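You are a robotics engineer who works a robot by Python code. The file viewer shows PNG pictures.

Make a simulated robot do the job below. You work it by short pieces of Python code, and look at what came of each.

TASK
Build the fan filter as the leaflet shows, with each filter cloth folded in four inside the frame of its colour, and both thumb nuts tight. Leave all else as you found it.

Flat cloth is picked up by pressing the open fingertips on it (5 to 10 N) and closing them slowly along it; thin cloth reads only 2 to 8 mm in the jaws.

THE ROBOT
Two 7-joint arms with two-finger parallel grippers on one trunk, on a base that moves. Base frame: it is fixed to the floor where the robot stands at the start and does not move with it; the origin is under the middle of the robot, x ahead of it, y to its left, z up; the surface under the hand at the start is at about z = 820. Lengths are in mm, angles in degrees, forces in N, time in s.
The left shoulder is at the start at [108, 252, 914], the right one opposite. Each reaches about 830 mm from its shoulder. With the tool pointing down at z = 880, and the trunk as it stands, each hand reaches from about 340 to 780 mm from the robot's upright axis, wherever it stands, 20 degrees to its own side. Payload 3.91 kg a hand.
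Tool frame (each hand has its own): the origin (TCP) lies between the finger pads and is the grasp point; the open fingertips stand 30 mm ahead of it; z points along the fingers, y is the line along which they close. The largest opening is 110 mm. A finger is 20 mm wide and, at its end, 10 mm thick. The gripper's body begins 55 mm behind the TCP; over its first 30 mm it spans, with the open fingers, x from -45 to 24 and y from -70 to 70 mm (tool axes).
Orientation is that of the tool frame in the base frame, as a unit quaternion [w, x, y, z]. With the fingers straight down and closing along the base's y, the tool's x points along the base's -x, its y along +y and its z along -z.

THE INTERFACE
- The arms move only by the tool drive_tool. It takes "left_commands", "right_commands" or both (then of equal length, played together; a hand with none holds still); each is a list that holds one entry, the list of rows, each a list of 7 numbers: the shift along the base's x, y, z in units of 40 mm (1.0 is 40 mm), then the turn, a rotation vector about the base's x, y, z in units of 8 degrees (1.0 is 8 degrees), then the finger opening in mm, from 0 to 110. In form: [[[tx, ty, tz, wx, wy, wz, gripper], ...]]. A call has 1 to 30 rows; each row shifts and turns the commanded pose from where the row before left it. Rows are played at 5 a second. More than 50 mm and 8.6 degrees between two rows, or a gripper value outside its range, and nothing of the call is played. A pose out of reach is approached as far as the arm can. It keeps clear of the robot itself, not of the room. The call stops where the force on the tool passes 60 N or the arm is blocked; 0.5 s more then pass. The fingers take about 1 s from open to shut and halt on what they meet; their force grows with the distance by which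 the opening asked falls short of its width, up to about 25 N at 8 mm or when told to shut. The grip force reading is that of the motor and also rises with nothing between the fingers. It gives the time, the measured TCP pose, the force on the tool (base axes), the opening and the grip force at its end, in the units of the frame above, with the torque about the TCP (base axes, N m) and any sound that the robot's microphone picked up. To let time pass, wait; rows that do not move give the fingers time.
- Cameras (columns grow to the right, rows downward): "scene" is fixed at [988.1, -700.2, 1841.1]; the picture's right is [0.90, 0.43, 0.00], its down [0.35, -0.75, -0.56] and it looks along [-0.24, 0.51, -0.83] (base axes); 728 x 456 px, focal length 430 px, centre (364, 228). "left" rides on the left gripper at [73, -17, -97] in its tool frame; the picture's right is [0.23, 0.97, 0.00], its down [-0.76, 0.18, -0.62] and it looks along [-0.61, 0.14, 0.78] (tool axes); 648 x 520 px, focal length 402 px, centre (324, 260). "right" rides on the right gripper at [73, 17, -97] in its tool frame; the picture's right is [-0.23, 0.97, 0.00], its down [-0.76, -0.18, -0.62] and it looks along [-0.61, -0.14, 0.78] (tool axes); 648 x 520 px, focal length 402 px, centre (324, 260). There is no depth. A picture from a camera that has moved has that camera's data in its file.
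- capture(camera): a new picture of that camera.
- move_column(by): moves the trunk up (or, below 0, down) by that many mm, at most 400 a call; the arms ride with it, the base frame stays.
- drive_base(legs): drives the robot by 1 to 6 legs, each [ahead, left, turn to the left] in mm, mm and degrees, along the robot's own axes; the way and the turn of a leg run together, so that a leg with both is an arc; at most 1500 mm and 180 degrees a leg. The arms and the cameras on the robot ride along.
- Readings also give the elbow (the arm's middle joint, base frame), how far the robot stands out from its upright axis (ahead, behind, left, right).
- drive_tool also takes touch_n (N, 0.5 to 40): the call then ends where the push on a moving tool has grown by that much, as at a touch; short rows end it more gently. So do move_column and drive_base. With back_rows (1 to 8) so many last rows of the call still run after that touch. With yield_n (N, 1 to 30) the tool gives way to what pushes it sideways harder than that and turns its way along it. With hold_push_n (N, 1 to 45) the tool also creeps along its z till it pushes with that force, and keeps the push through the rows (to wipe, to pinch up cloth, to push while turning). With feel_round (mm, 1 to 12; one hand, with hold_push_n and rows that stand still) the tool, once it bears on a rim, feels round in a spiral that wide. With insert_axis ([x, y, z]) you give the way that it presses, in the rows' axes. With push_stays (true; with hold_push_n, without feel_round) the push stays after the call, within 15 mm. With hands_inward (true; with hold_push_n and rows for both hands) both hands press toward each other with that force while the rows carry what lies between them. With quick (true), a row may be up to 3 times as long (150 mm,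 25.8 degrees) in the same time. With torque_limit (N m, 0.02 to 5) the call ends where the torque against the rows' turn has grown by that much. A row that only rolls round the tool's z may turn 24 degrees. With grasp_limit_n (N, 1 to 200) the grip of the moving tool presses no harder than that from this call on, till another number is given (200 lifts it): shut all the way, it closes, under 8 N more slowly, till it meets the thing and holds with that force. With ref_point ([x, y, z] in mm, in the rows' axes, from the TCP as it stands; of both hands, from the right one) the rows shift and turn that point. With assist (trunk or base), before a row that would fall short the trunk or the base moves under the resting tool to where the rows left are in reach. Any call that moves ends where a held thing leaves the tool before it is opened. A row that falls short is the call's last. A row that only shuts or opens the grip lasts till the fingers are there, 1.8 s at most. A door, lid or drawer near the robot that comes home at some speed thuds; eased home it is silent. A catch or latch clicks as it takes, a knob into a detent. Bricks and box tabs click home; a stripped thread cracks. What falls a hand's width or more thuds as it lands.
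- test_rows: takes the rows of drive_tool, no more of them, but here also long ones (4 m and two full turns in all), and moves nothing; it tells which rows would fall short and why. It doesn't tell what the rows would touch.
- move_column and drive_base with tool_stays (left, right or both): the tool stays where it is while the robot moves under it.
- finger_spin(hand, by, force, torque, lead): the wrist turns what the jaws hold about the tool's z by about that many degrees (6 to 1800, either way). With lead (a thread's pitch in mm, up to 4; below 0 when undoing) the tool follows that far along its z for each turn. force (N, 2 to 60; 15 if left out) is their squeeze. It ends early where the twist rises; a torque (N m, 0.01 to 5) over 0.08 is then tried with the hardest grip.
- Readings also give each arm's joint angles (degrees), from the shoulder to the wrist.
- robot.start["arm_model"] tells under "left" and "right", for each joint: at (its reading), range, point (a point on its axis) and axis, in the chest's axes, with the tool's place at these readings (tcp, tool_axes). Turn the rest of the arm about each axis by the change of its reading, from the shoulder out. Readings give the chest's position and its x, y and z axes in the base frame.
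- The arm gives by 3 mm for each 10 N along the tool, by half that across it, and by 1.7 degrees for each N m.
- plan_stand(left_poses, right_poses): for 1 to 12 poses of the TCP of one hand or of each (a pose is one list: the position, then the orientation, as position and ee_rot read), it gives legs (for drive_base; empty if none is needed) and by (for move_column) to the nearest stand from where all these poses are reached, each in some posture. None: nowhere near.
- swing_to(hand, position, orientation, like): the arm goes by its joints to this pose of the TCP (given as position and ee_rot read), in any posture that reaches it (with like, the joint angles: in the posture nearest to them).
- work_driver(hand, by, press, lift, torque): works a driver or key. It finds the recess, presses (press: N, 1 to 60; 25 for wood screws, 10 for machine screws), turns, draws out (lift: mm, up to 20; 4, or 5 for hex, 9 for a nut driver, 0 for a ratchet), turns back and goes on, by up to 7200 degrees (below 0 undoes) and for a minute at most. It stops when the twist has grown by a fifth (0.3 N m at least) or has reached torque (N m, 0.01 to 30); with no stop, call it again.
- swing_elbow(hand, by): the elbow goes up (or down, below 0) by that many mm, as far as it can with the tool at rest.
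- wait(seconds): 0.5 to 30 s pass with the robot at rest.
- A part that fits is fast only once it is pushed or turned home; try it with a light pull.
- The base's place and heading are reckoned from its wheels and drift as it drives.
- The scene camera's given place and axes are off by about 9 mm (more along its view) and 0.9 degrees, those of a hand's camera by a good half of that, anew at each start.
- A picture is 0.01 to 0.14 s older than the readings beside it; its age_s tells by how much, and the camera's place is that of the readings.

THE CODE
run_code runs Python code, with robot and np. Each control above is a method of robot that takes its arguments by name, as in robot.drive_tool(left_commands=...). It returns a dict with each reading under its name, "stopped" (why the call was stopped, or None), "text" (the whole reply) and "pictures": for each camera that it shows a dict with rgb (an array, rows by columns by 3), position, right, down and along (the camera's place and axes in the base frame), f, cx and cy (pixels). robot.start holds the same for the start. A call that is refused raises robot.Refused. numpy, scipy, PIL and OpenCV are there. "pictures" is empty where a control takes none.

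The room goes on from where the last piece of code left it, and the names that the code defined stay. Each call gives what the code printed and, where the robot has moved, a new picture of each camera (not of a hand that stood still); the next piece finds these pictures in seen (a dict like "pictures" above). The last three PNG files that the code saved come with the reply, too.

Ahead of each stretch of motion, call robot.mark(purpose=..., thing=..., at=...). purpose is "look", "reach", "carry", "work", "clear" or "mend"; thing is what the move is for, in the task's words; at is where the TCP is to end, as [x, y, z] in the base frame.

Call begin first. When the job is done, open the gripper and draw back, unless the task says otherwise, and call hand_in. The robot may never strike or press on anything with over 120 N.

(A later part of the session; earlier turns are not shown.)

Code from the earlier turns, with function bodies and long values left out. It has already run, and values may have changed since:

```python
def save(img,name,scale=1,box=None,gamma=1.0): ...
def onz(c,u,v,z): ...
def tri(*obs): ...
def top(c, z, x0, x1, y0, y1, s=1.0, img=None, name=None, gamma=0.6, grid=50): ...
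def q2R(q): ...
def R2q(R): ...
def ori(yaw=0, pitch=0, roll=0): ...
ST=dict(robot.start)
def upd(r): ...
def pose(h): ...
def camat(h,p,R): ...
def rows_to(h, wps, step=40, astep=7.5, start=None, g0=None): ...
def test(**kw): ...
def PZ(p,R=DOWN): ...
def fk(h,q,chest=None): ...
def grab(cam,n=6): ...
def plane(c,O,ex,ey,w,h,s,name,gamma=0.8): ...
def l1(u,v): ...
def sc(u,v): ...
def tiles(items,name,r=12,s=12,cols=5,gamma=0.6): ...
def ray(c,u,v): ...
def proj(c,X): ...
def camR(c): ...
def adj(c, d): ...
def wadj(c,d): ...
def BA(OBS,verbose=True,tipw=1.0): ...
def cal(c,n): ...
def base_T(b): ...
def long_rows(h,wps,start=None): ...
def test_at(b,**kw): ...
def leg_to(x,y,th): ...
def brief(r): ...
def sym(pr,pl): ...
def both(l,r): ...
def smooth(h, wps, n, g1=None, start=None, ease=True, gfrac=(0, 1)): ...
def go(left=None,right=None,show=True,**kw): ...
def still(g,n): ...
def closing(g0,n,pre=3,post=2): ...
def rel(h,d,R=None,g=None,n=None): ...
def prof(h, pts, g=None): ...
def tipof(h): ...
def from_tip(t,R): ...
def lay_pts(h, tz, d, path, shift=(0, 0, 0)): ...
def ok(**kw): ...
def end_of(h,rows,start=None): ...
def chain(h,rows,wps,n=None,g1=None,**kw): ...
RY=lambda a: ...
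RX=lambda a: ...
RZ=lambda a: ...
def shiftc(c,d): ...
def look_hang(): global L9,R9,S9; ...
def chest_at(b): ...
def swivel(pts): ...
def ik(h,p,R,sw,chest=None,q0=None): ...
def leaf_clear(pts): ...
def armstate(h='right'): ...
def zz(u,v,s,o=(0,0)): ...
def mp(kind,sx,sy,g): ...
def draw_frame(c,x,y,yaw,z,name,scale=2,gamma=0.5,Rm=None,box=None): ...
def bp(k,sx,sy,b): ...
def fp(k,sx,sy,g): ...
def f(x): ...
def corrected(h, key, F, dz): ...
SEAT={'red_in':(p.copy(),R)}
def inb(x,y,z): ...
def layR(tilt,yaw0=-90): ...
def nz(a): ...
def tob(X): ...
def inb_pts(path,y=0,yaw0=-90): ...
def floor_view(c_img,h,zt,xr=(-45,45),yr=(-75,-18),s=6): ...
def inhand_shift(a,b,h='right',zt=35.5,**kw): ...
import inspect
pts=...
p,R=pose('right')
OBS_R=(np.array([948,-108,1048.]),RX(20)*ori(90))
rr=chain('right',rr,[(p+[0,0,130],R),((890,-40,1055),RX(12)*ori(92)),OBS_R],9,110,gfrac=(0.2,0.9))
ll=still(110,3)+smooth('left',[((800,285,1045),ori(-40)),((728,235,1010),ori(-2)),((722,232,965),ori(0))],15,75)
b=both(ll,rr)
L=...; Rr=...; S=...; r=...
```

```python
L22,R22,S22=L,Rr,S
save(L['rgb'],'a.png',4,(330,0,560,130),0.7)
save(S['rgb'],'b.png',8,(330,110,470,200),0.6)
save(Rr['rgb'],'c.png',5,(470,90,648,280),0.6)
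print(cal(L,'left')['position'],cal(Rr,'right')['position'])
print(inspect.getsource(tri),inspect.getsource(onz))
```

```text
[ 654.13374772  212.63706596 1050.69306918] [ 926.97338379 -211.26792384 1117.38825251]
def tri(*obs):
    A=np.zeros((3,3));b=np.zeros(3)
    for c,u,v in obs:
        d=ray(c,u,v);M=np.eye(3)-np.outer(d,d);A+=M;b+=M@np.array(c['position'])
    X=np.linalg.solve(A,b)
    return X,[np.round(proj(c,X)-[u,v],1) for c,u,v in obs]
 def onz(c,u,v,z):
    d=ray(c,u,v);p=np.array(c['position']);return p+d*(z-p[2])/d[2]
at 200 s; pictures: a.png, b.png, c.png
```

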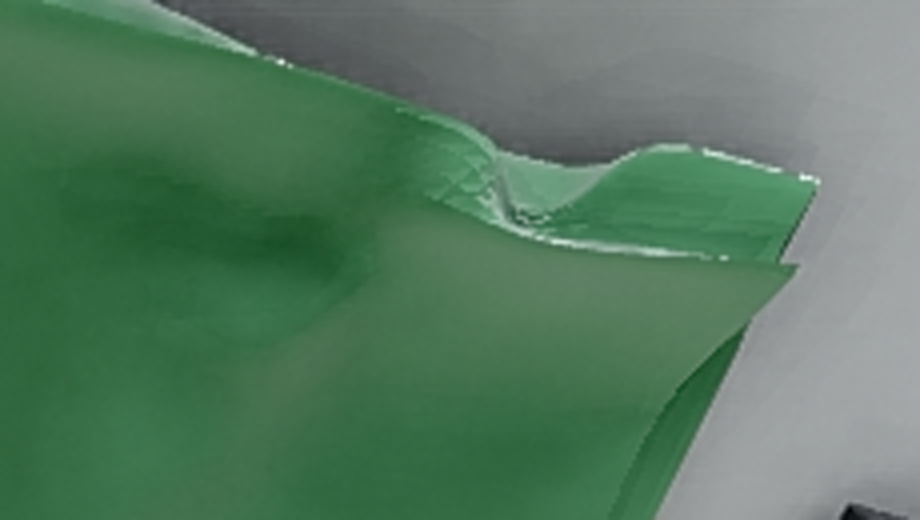

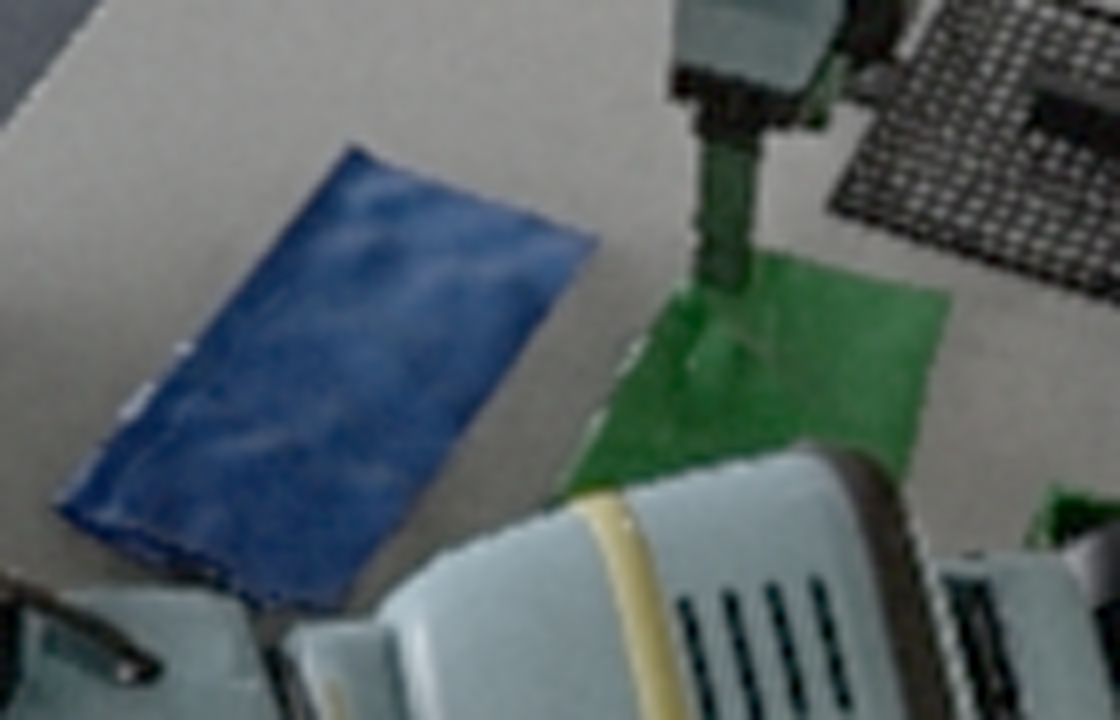

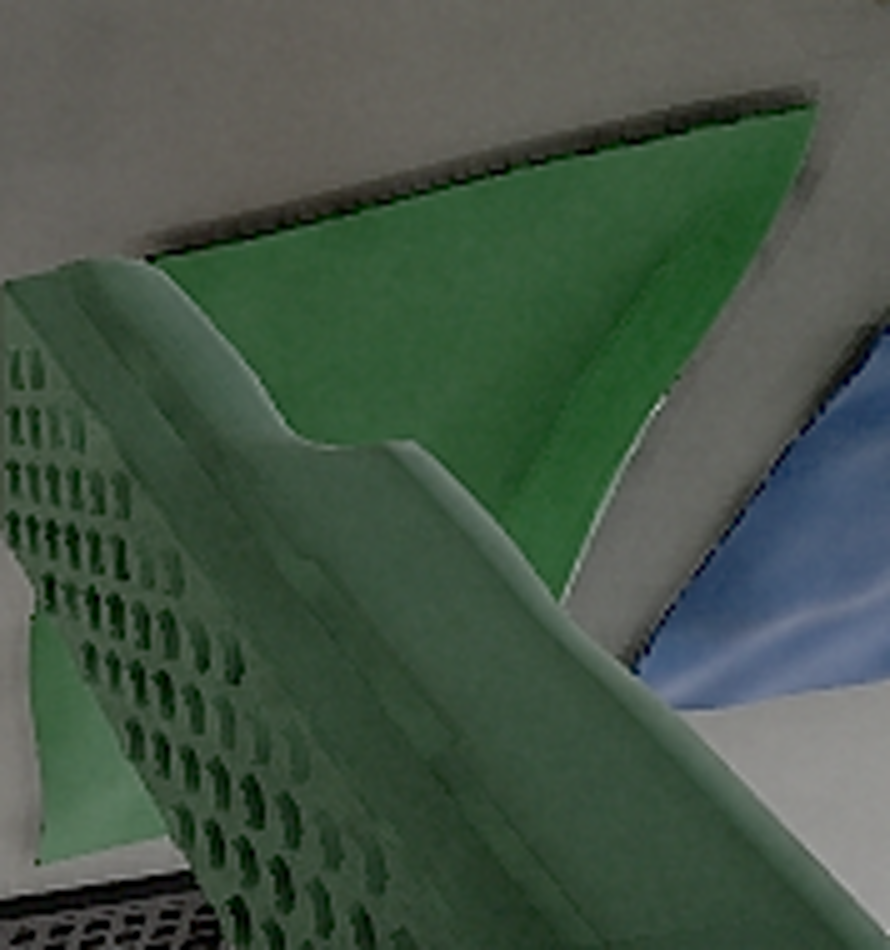

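```python
R0=ori(1.8)
ll=smooth('left',[((716,258,925),R0),((706,263,876),R0)],5,75)
st=end_of('left',ll)
def Z(h): return 847.5+h
ll+=rows_to('left',[((700,263,Z(19)),R0,75,1),((691,263,Z(13)),R0,75,1),((682,263,Z(8)),R0,75,1),((675,263,Z(4.5)),R0,75,1),((672,263,Z(2)),R0,75,1),((672,263,Z(1.2)),R0,75,1),
   ((672,263,Z(8)),R0,75,1),((677,258,Z(24)),R0,72,1),((688,244,Z(42)),R0,62,1),((700,230,Z(50)),R0,54,1)],start=st,g0=75)
if ok(left=ll):
    robot.mark(purpose='work',thing='green filter cloth (smooth its folded edge)',at=[672,263,849])
    r=go(left=ll)
    L=grab('left',4);Rr=grab('right',4);S=grab('scene',4)
    save(Rr['rgb'],'a.png',5,(470,90,648,280),0.6);save(S['rgb'],'b.png',8,(330,110,470,200),0.6)
    top(cal(L,'left'),820,600,860,50,380,2.5,None,'c.png',0.7,20)
```

```text
t 203.5 stopped: None
left [700.3, 229.5, 898.0] ypr [ 1.4 -0.2  0. ] F [0.2, -0.6, -0.5] T [0.09, 0.03, 0.0] w 54.0 0.1 el [605.9, 512.8, 1165.0] q [93, 49, -101, 123, 72, -77, 78]
right [947.5, -108.6, 1048.3] ypr [90.1 19.7  0.3] F [-0.4, -0.1, 0.1] T [0.01, -0.05, -0.02] w 110.0 0.1 el [683.9, -330.1, 1253.9] q [113, 24, -103, 61, 117, -73, -57]
["left joints allow a turn about the tool's z of: [250.0, -100.0]"]
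at 203 s; pictures: scene, left, a.png, b.png, c.png
```

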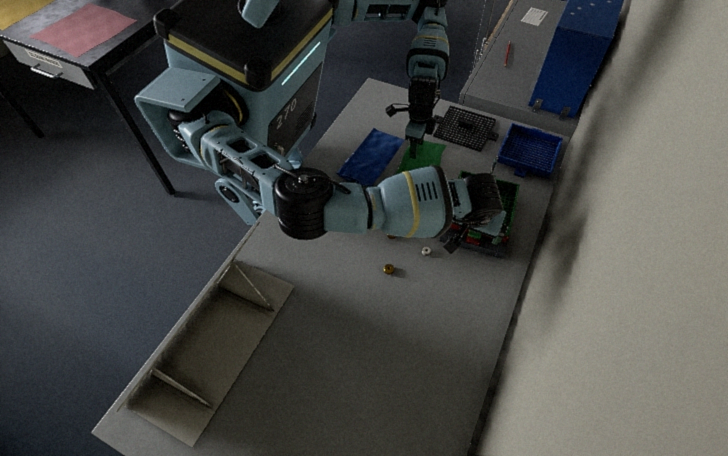

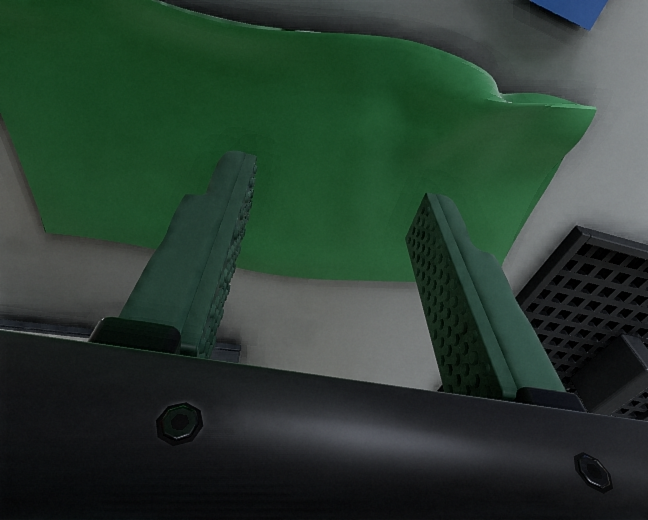

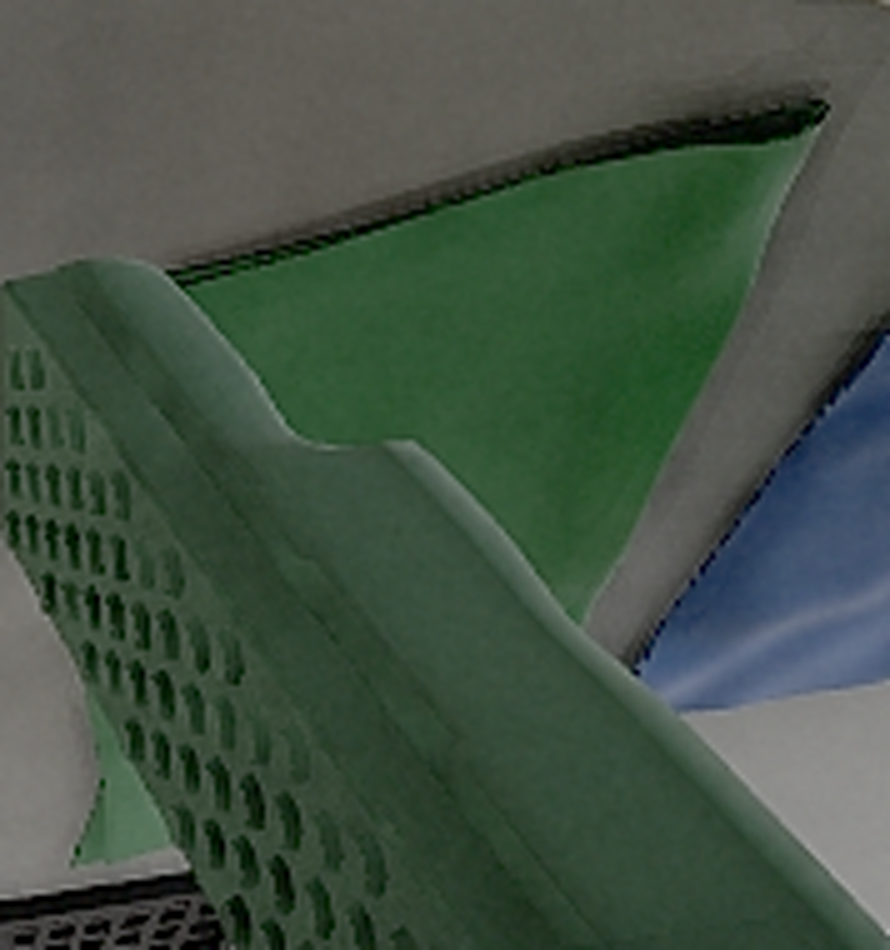

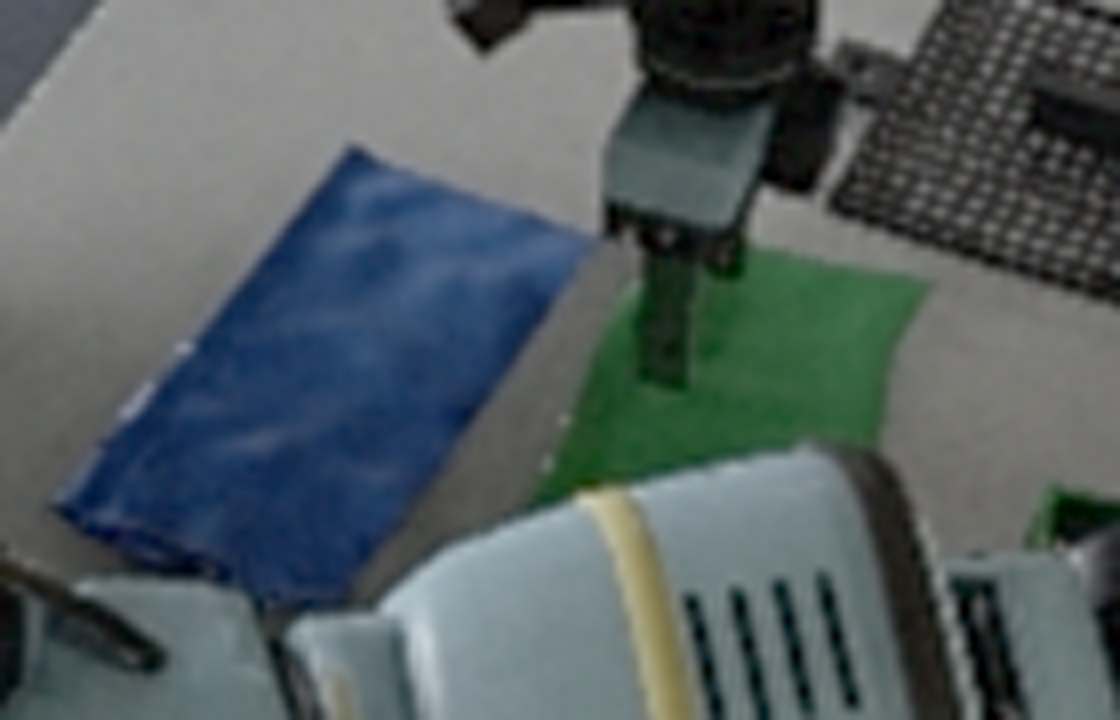

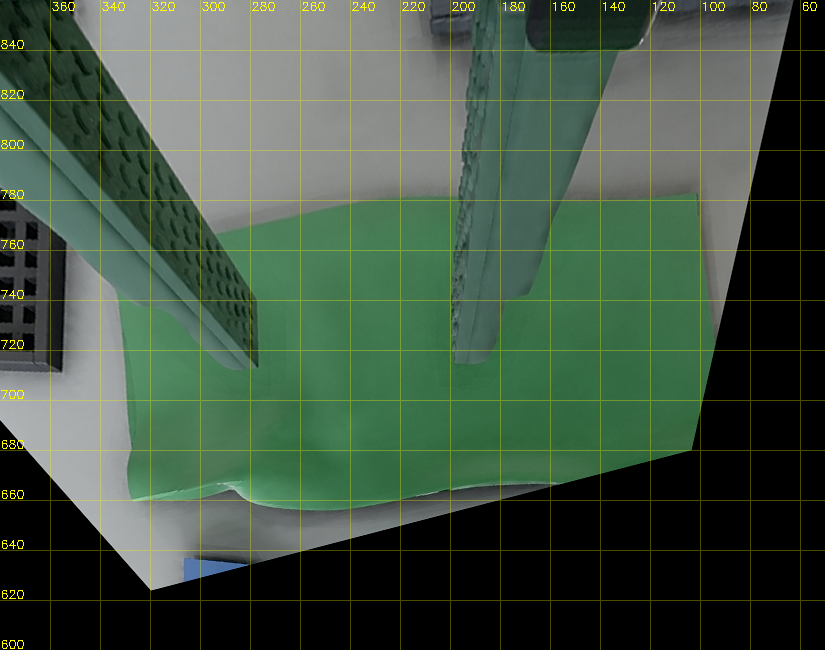

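```python
R0=ori(5)
ll=smooth('left',[((719,215,892),R0),((721.5,213,875),R0),((721.5,213,855),R0)],5,50)
if ok(left=ll):
    robot.mark(purpose='reach',thing='green filter cloth',at=[721.5,213,849])
    r=go(left=ll,show=False)
    r=go(left=closing(50,10,3,2),hold_push_n=8)
    L=grab('left',3);Rr=grab('right',3);S=grab('scene',4)
    save(Rr['rgb'],'a.png',5,(470,90,648,280),0.6);save(S['rgb'],'b.png',8,(330,110,470,200),0.6)
    save(L['rgb'],'c.png',1.4,None,0.7)
```

```text
t 209.8 stopped: None
left [721.7, 212.2, 849.1] ypr [ 5.   0.3 -0.2] F [0.5, -1.0, 8.1] T [0.01, 0.06, 0.02] w 5.2 17.9 el [618.9, 488.1, 1135.0] q [87, 43, -102, 114, 67, -74, 80]
right [947.1, -108.9, 1048.7] ypr [90.1 19.7  0.2] F [-0.7, 0.1, -0.3] T [0.01, -0.09, -0.03] w 110.0 0.1 el [684.0, -330.0, 1254.9] q [113, 24, -103, 61, 117, -73, -57]
['left_mean force: [0.01, 0.1, 7.21]', 'right_mean force: [-0.36, 0.01, -0.21]', "left joints allow a turn about the tool's z of: [260.0, -100.0]"]
at 210 s; pictures: scene, left, a.png, b.png, c.png
```

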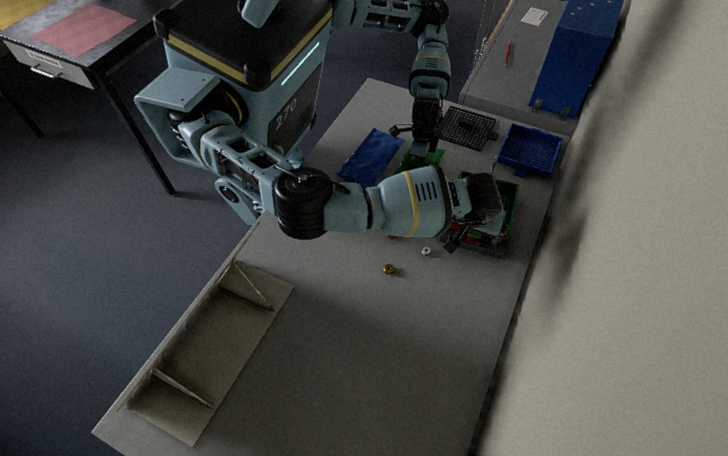

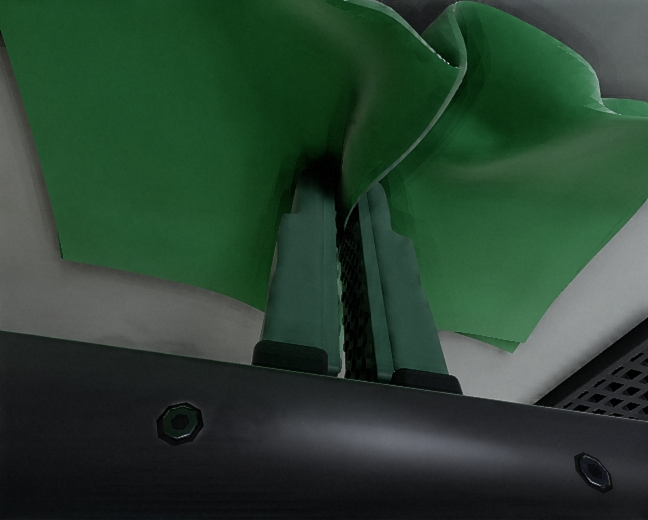

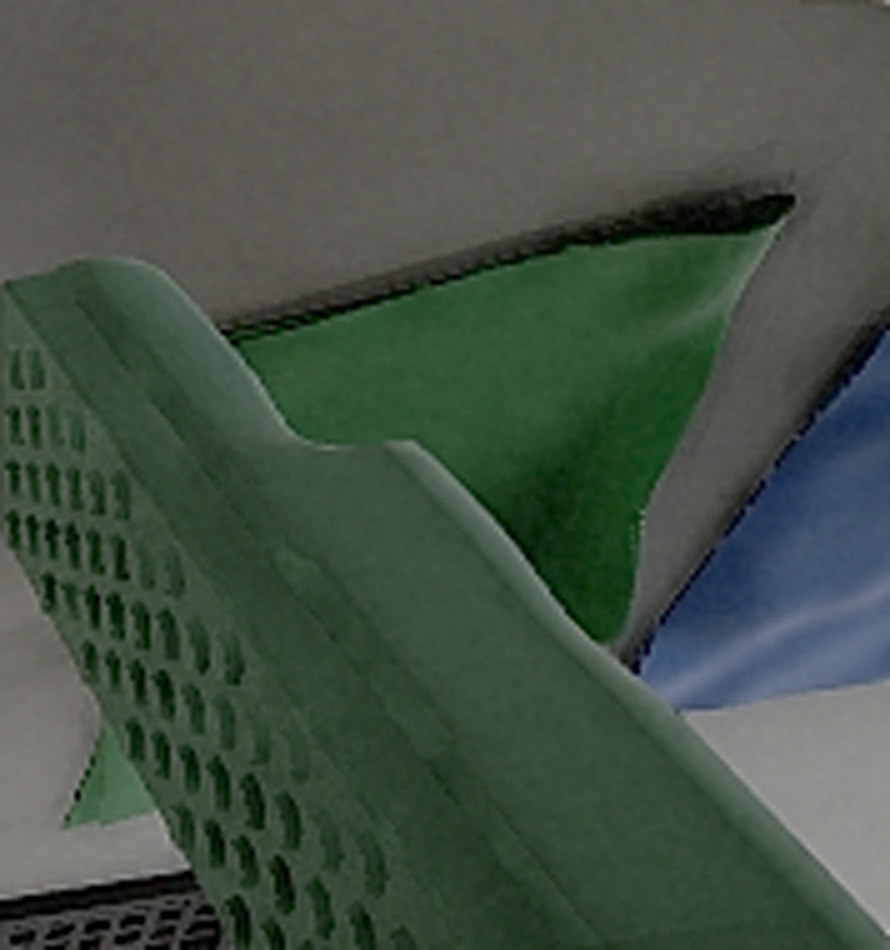

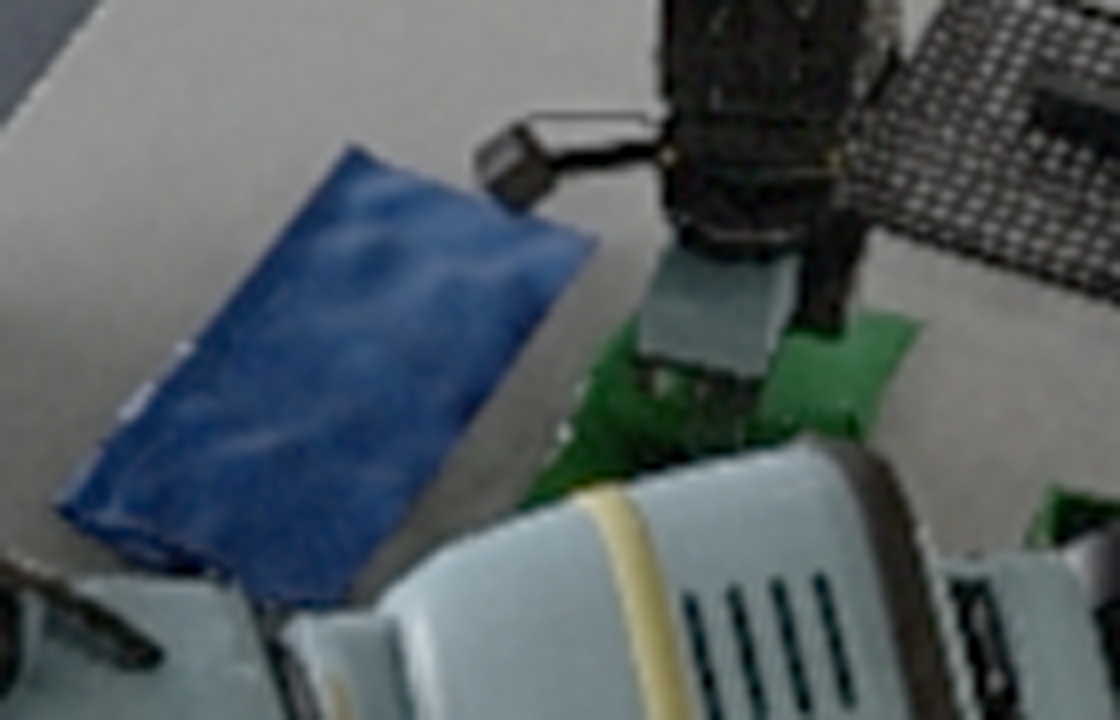

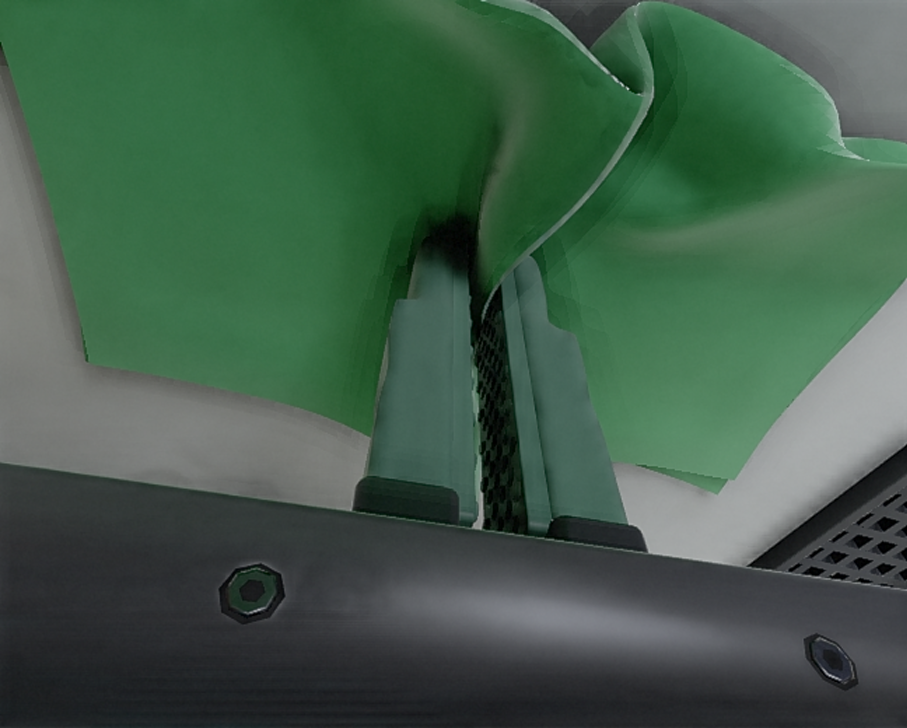

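```python
p,R=pose('left')
ll=prof('left',[(p+[0,0,z],R) for z in (4,14,32,56,82,106,128,144,150)],0)
if ok(left=ll):
    robot.mark(purpose='work',thing='green filter cloth (second fold)',at=list(map(float,p+[0,0,150])))
    r=go(left=ll)
    L=grab('left',3);Rr=grab('right',3);S=grab('scene',4)
    save(Rr['rgb'],'a.png',4,(430,90,648,330),0.6);save(S['rgb'],'b.png',8,(350,90,490,200),0.6)
    save(L['rgb'],'c.png',1.4,None,0.7)
```

```text
t 212.1 stopped: None
left [721.6, 213.8, 995.6] ypr [ 5.2  0.1 -0.3] F [0.3, 0.4, -0.4] T [-0.05, 0.05, 0.01] w 3.2 24.8 el [619.1, 504.9, 1203.1] q [101, 47, -92, 123, 84, -87, 81]
right [947.6, -108.6, 1048.5] ypr [90.1 19.7  0.3] F [-0.4, -0.2, -0.2] T [0.03, -0.06, -0.03] w 110.0 0.0 el [684.0, -328.9, 1255.0] q [112, 24, -103, 61, 117, -73, -58]
["left joints allow a turn about the tool's z of: [250.0, -90.0]"]
at 213 s; pictures: scene, left, a.png, b.png, c.png
```

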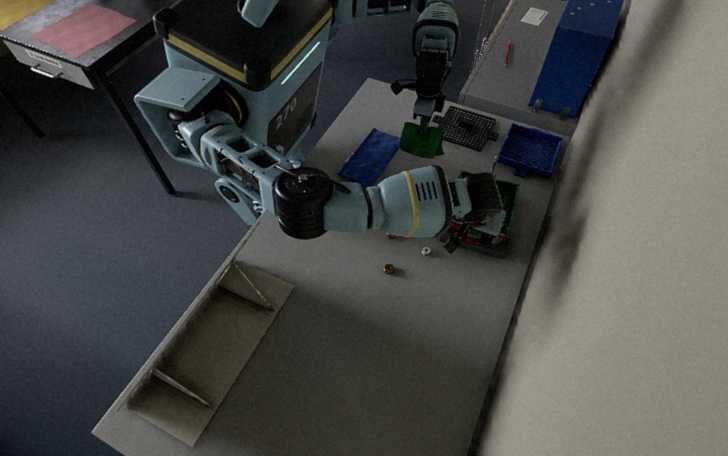

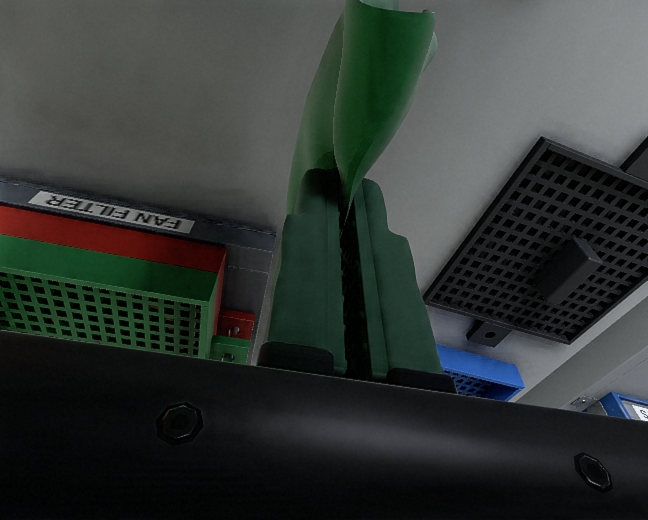

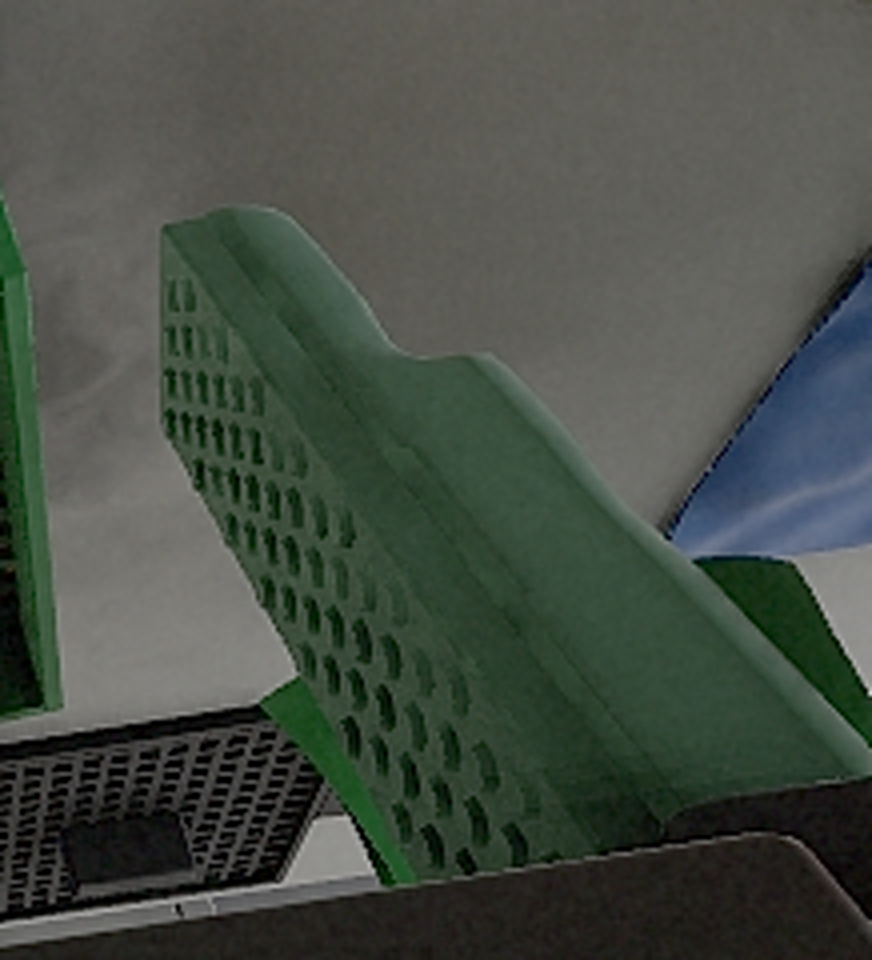

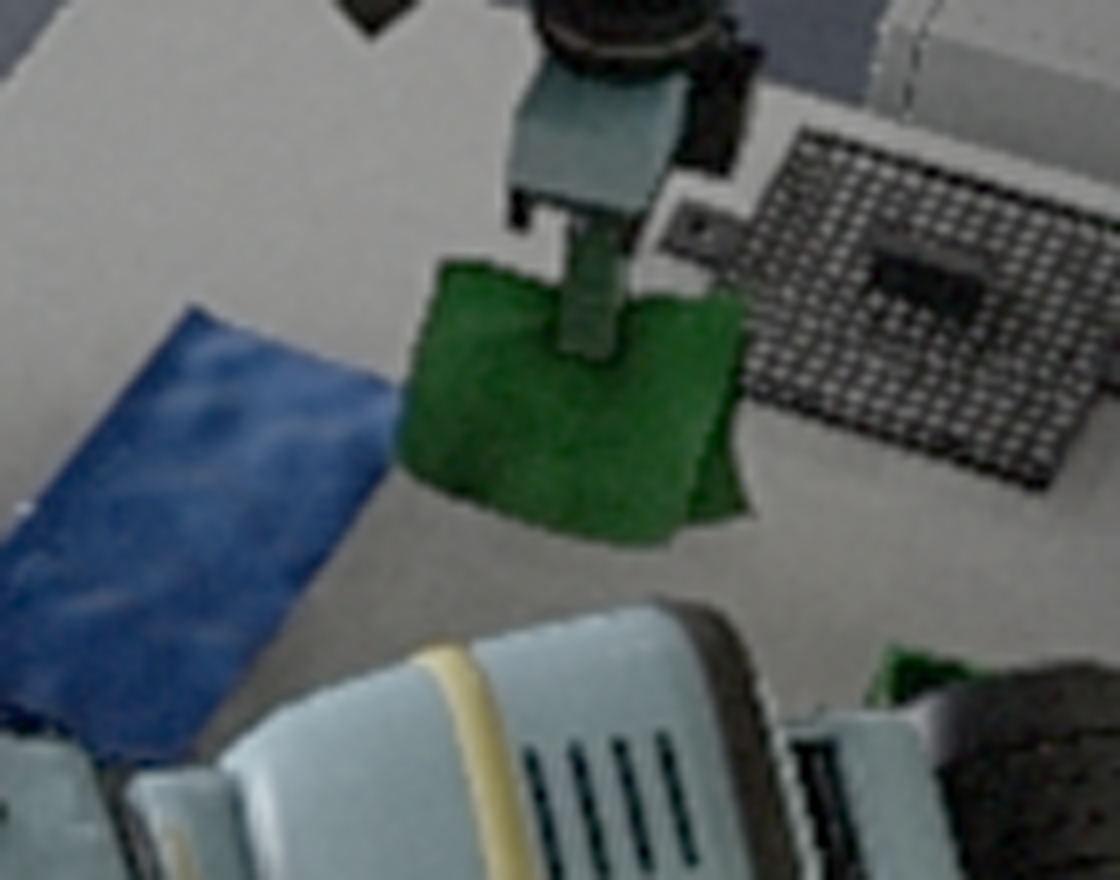

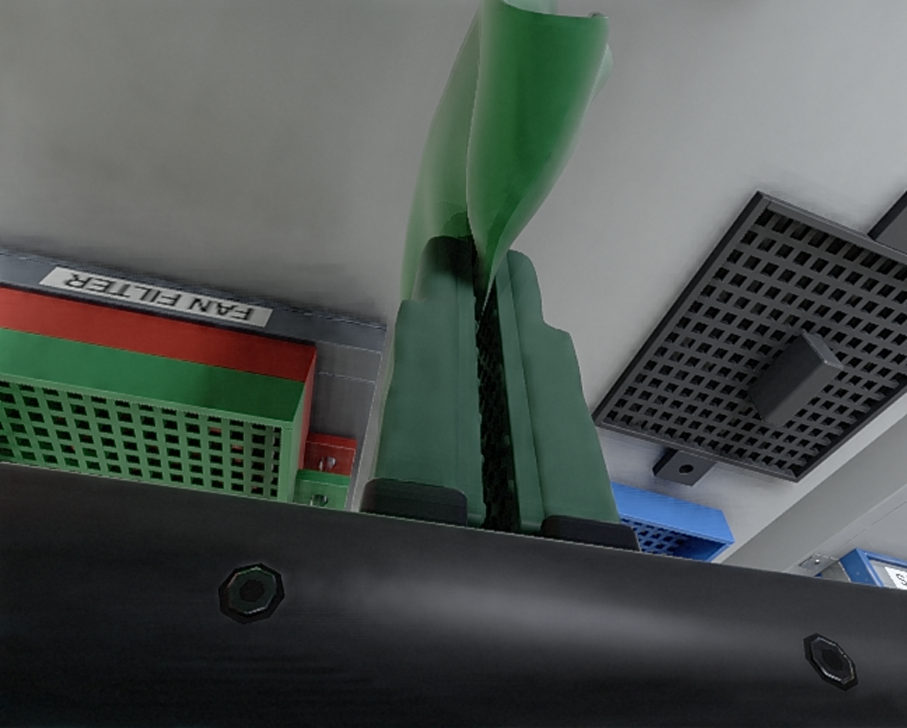

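```python
HG=26.6
def tp(x,y,h,tilt,yaw0=-90):
    R=layR(tilt,yaw0);return (from_tip(inb(x,y,h),R),R)
ll=smooth('left',[tp(-205,60,178,0,-55),tp(-170,0,190,0,-92),tp(-120,0,190,3,-90),tp(-60,0,186,8),tp(45,0,150+HG,14)],20,0)
for i in range(1,len(ll)+1):
    p,R=end_of('left',ll[:i]);t=p+R.apply([0,0,30]);print(np.round(tob(t)),np.round((R*ori(0).inv()).as_euler('ZYX',degrees=True)),round(np.linalg.norm(ll[i-1][3:6])*8,1))
print(ok(left=ll))
```

```text
[-214.  129.  126.] [ 2. -0. -0.] 3.4
[-213.  121.  132.] [-4. -0. -0.] 6.1
[-211.  113.  138.] [-10.  -0.  -0.] 6.1
[-209.  104.  143.] [-16.  -0.  -0.] 6.1
[-207.   96.  148.] [-23.  -0.  -0.] 6.1
[-204.   87.  153.] [-29.  -0.  -0.] 6.1
[-200.   78.  158.] [-35.  -0.  -0.] 6.1
[-196.   69.  163.] [-41.  -0.   0.] 6.1
[-191.   60.  167.] [-47.  -0.   0.] 6.1
[-185.   51.  171.] [-53.  -0.   0.] 6.1
[-178.   42.  175.] [-59.  -0.   1.] 6.1
[-169.   33.  179.] [-65.  -0.   1.] 6.1
[-156.   23.  182.] [-71.  -0.   2.] 6.1
[-137.   14.  185.] [-77.  -0.   3.] 6.1
[-105.    5.  186.] [-82.  -0.   5.] 5.5
[-68.   1. 185.] [-84.  -0.   7.] 3.1
[-32.   0. 183.] [-85.  -0.   9.] 2.4
[  5.   0. 180.] [-85.   0.  12.] 2.3
[ 32.   0. 178.] [-85.   0.  13.] 1.6
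[ 45.  -0. 177.] [-85.   0.  14.] 0.7
True
at 213 s; pictures: scene
```

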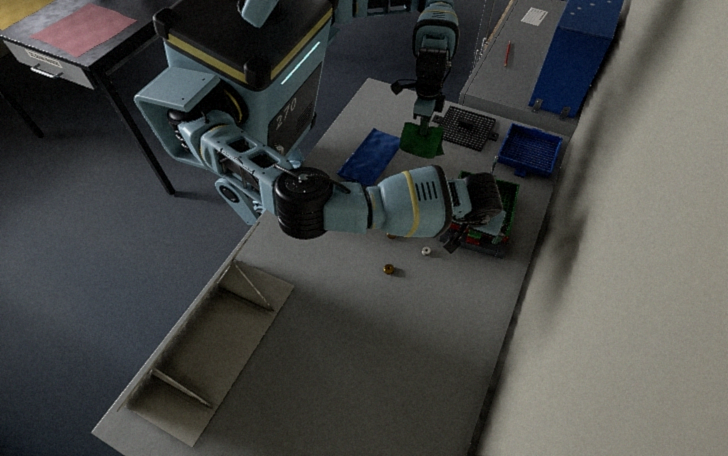

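```python
robot.mark(purpose='carry',thing='green filter cloth',at=list(map(float,tp(45,0,150+HG,14)[0])))
r=go(left=ll)
L=grab('left',3);Rr=grab('right',3);S=grab('scene',4)
save(Rr['rgb'],'a.png',2.5,(150,30,520,370),0.6);save(S['rgb'],'b.png',6,(420,110,570,260),0.6)
save(L['rgb'],'c.png',1.4,None,0.7)
```

```text
t 217.7 stopped: None
left [985.5, 102.2, 1048.4] ypr [-85.1   0.1  14.3] F [1.1, -1.7, 0.7] T [0.22, 0.19, 0.09] w 3.1 25.9 el [705.0, 299.9, 1229.0] q [107, 8, -90, 54, 80, -82, -38]
right [947.6, -108.7, 1048.5] ypr [90.1 19.7  0.3] F [-0.3, -0.1, -0.3] T [0.02, -0.05, -0.01] w 110.0 0.0 el [684.0, -330.1, 1255.0] q [113, 24, -103, 61, 117, -73, -57]
["left joints allow a turn about the tool's z of: [130.0, -210.0]"]
at 218 s; pictures: scene, left, a.png, b.png, c.png
```

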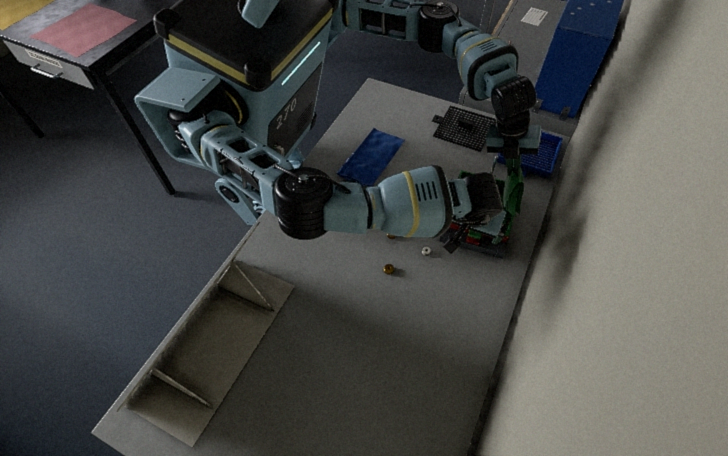

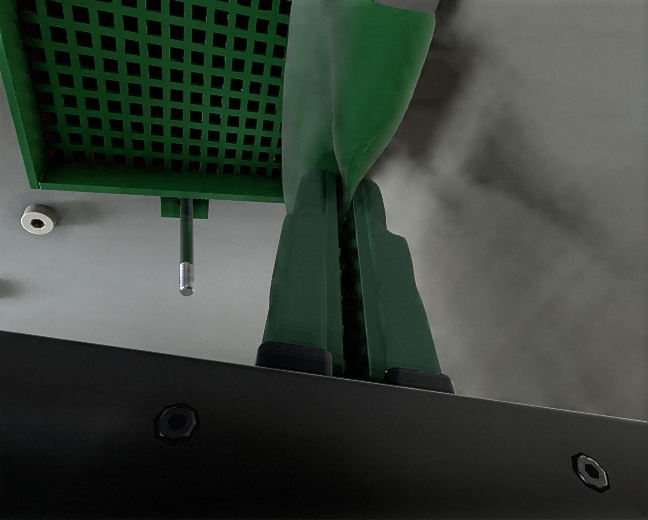

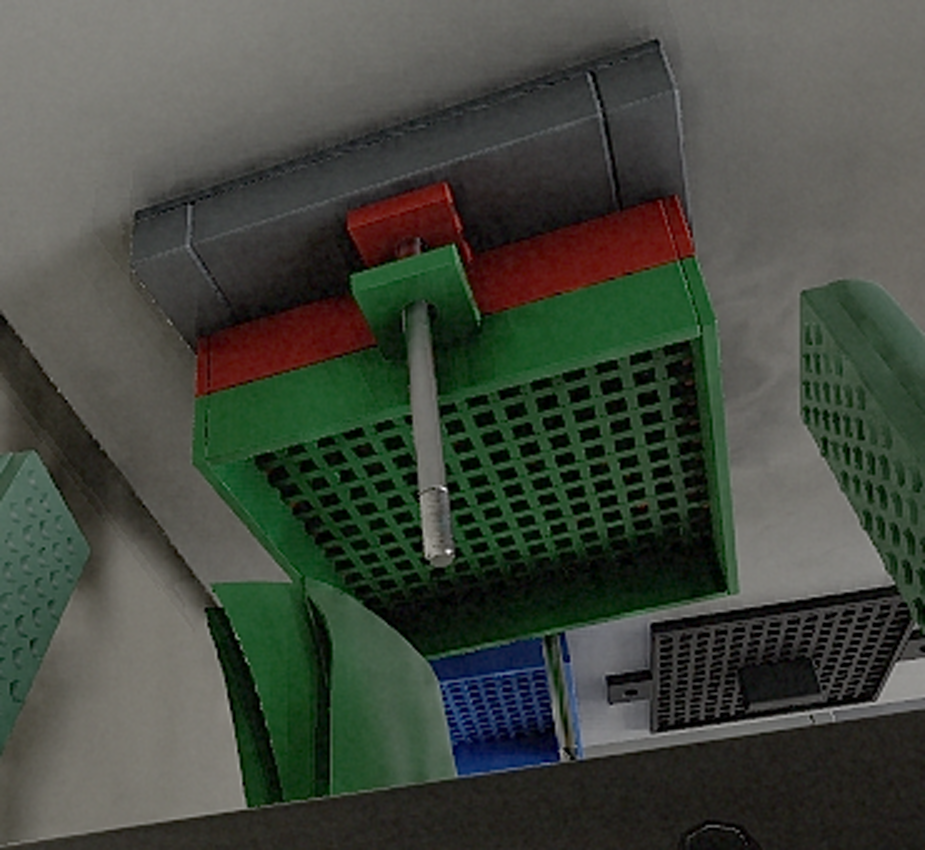

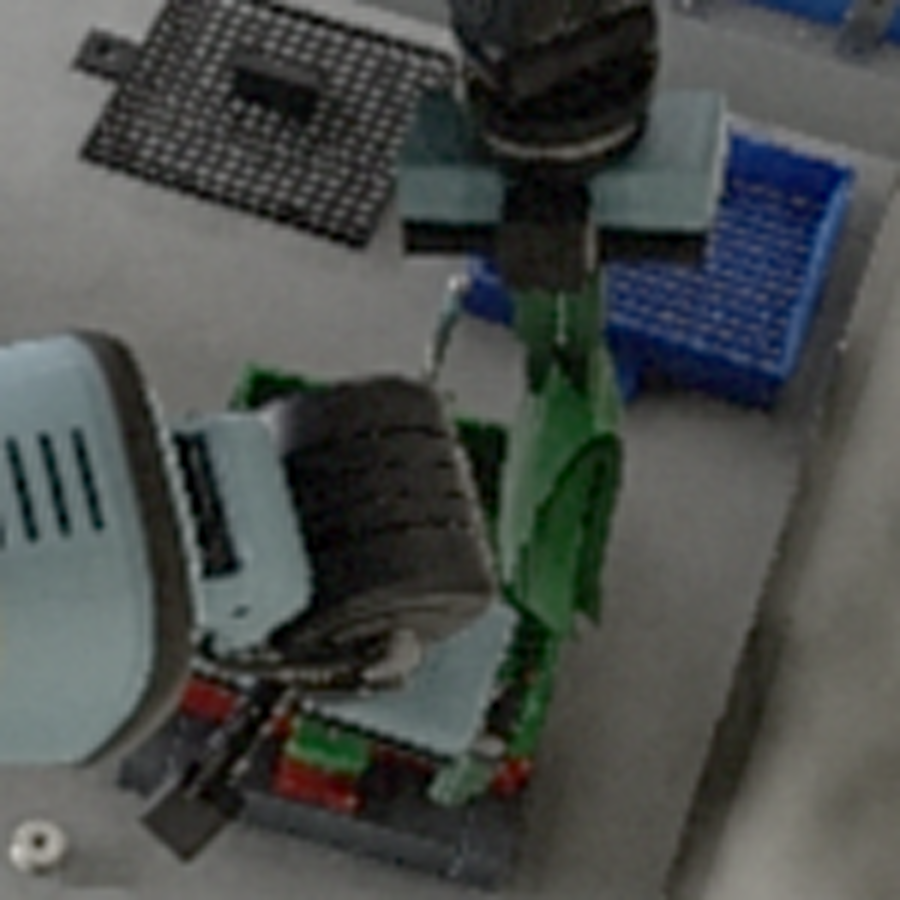

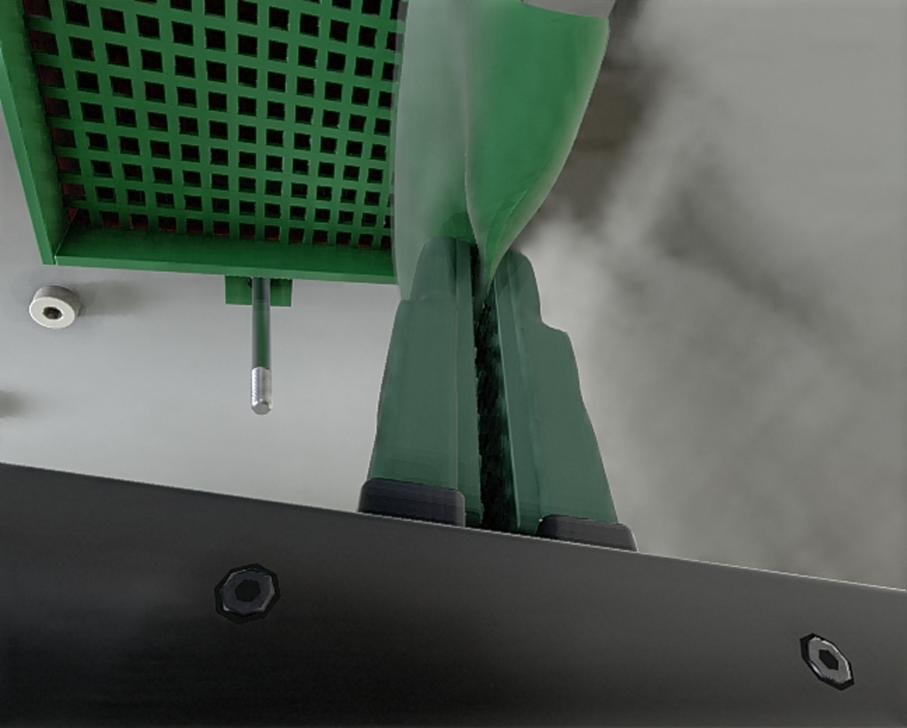

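```python
LAY=[(62,152,18,0),(85,150,23,0),(104,140,27,0),(110,124,28,0),(103,115,28,0),(86,111,28,0),(65,102,28,0),(42,90,28,0),(18,75,28,0),(-4,58,28,0),(-22,42,28,0),(-35,30,28,0),(-42,23,28,0),(-44,21,28,0)]
REL=[(-47,19,27,0),(-48,18,25,8),(-49,17,19,13),(-52,15,12,13),(-55,13,5,13),(-56,16,0,13),(-56,34,0,16),(-52,65,0,24)]
up=lambda P,H:[(x,h+H,t,g) for x,h,t,g in P]
ll=prof('left',inb_pts(up(LAY,HG)))
if ok(left=ll):
    robot.mark(purpose='work',thing='green filter cloth (lay it folded in the green frame)',at=list(map(float,end_of('left',ll)[0])))
    r=go(left=ll)
    L=grab('left',3);Rr=grab('right',3);S=grab('scene',4)
    save(Rr['rgb'],'a.png',2.5,(150,30,520,370),0.6);save(S['rgb'],'b.png',6,(420,110,570,260),0.6)
    save(L['rgb'],'c.png',1.4,None,0.7)
```

```text
t 221.4 stopped: None
left [889.1, 93.9, 916.6] ypr [-85.    0.1  27.7] F [0.6, -1.0, 1.0] T [0.13, 0.16, 0.08] w 3.1 24.7 el [692.1, 361.0, 1173.1] q [98, 19, -104, 91, 53, -71, -2]
right [947.6, -108.7, 1048.5] ypr [90.1 19.7  0.3] F [-0.4, 0.1, -0.1] T [0.01, -0.06, -0.02] w 110.0 0.2 el [684.0, -330.1, 1254.0] q [113, 24, -103, 62, 117, -73, -57]
["left joints allow a turn about the tool's z of: [180.0, -230.0]"]
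at 222 s; pictures: scene, left, a.png, b.png, c.png
```

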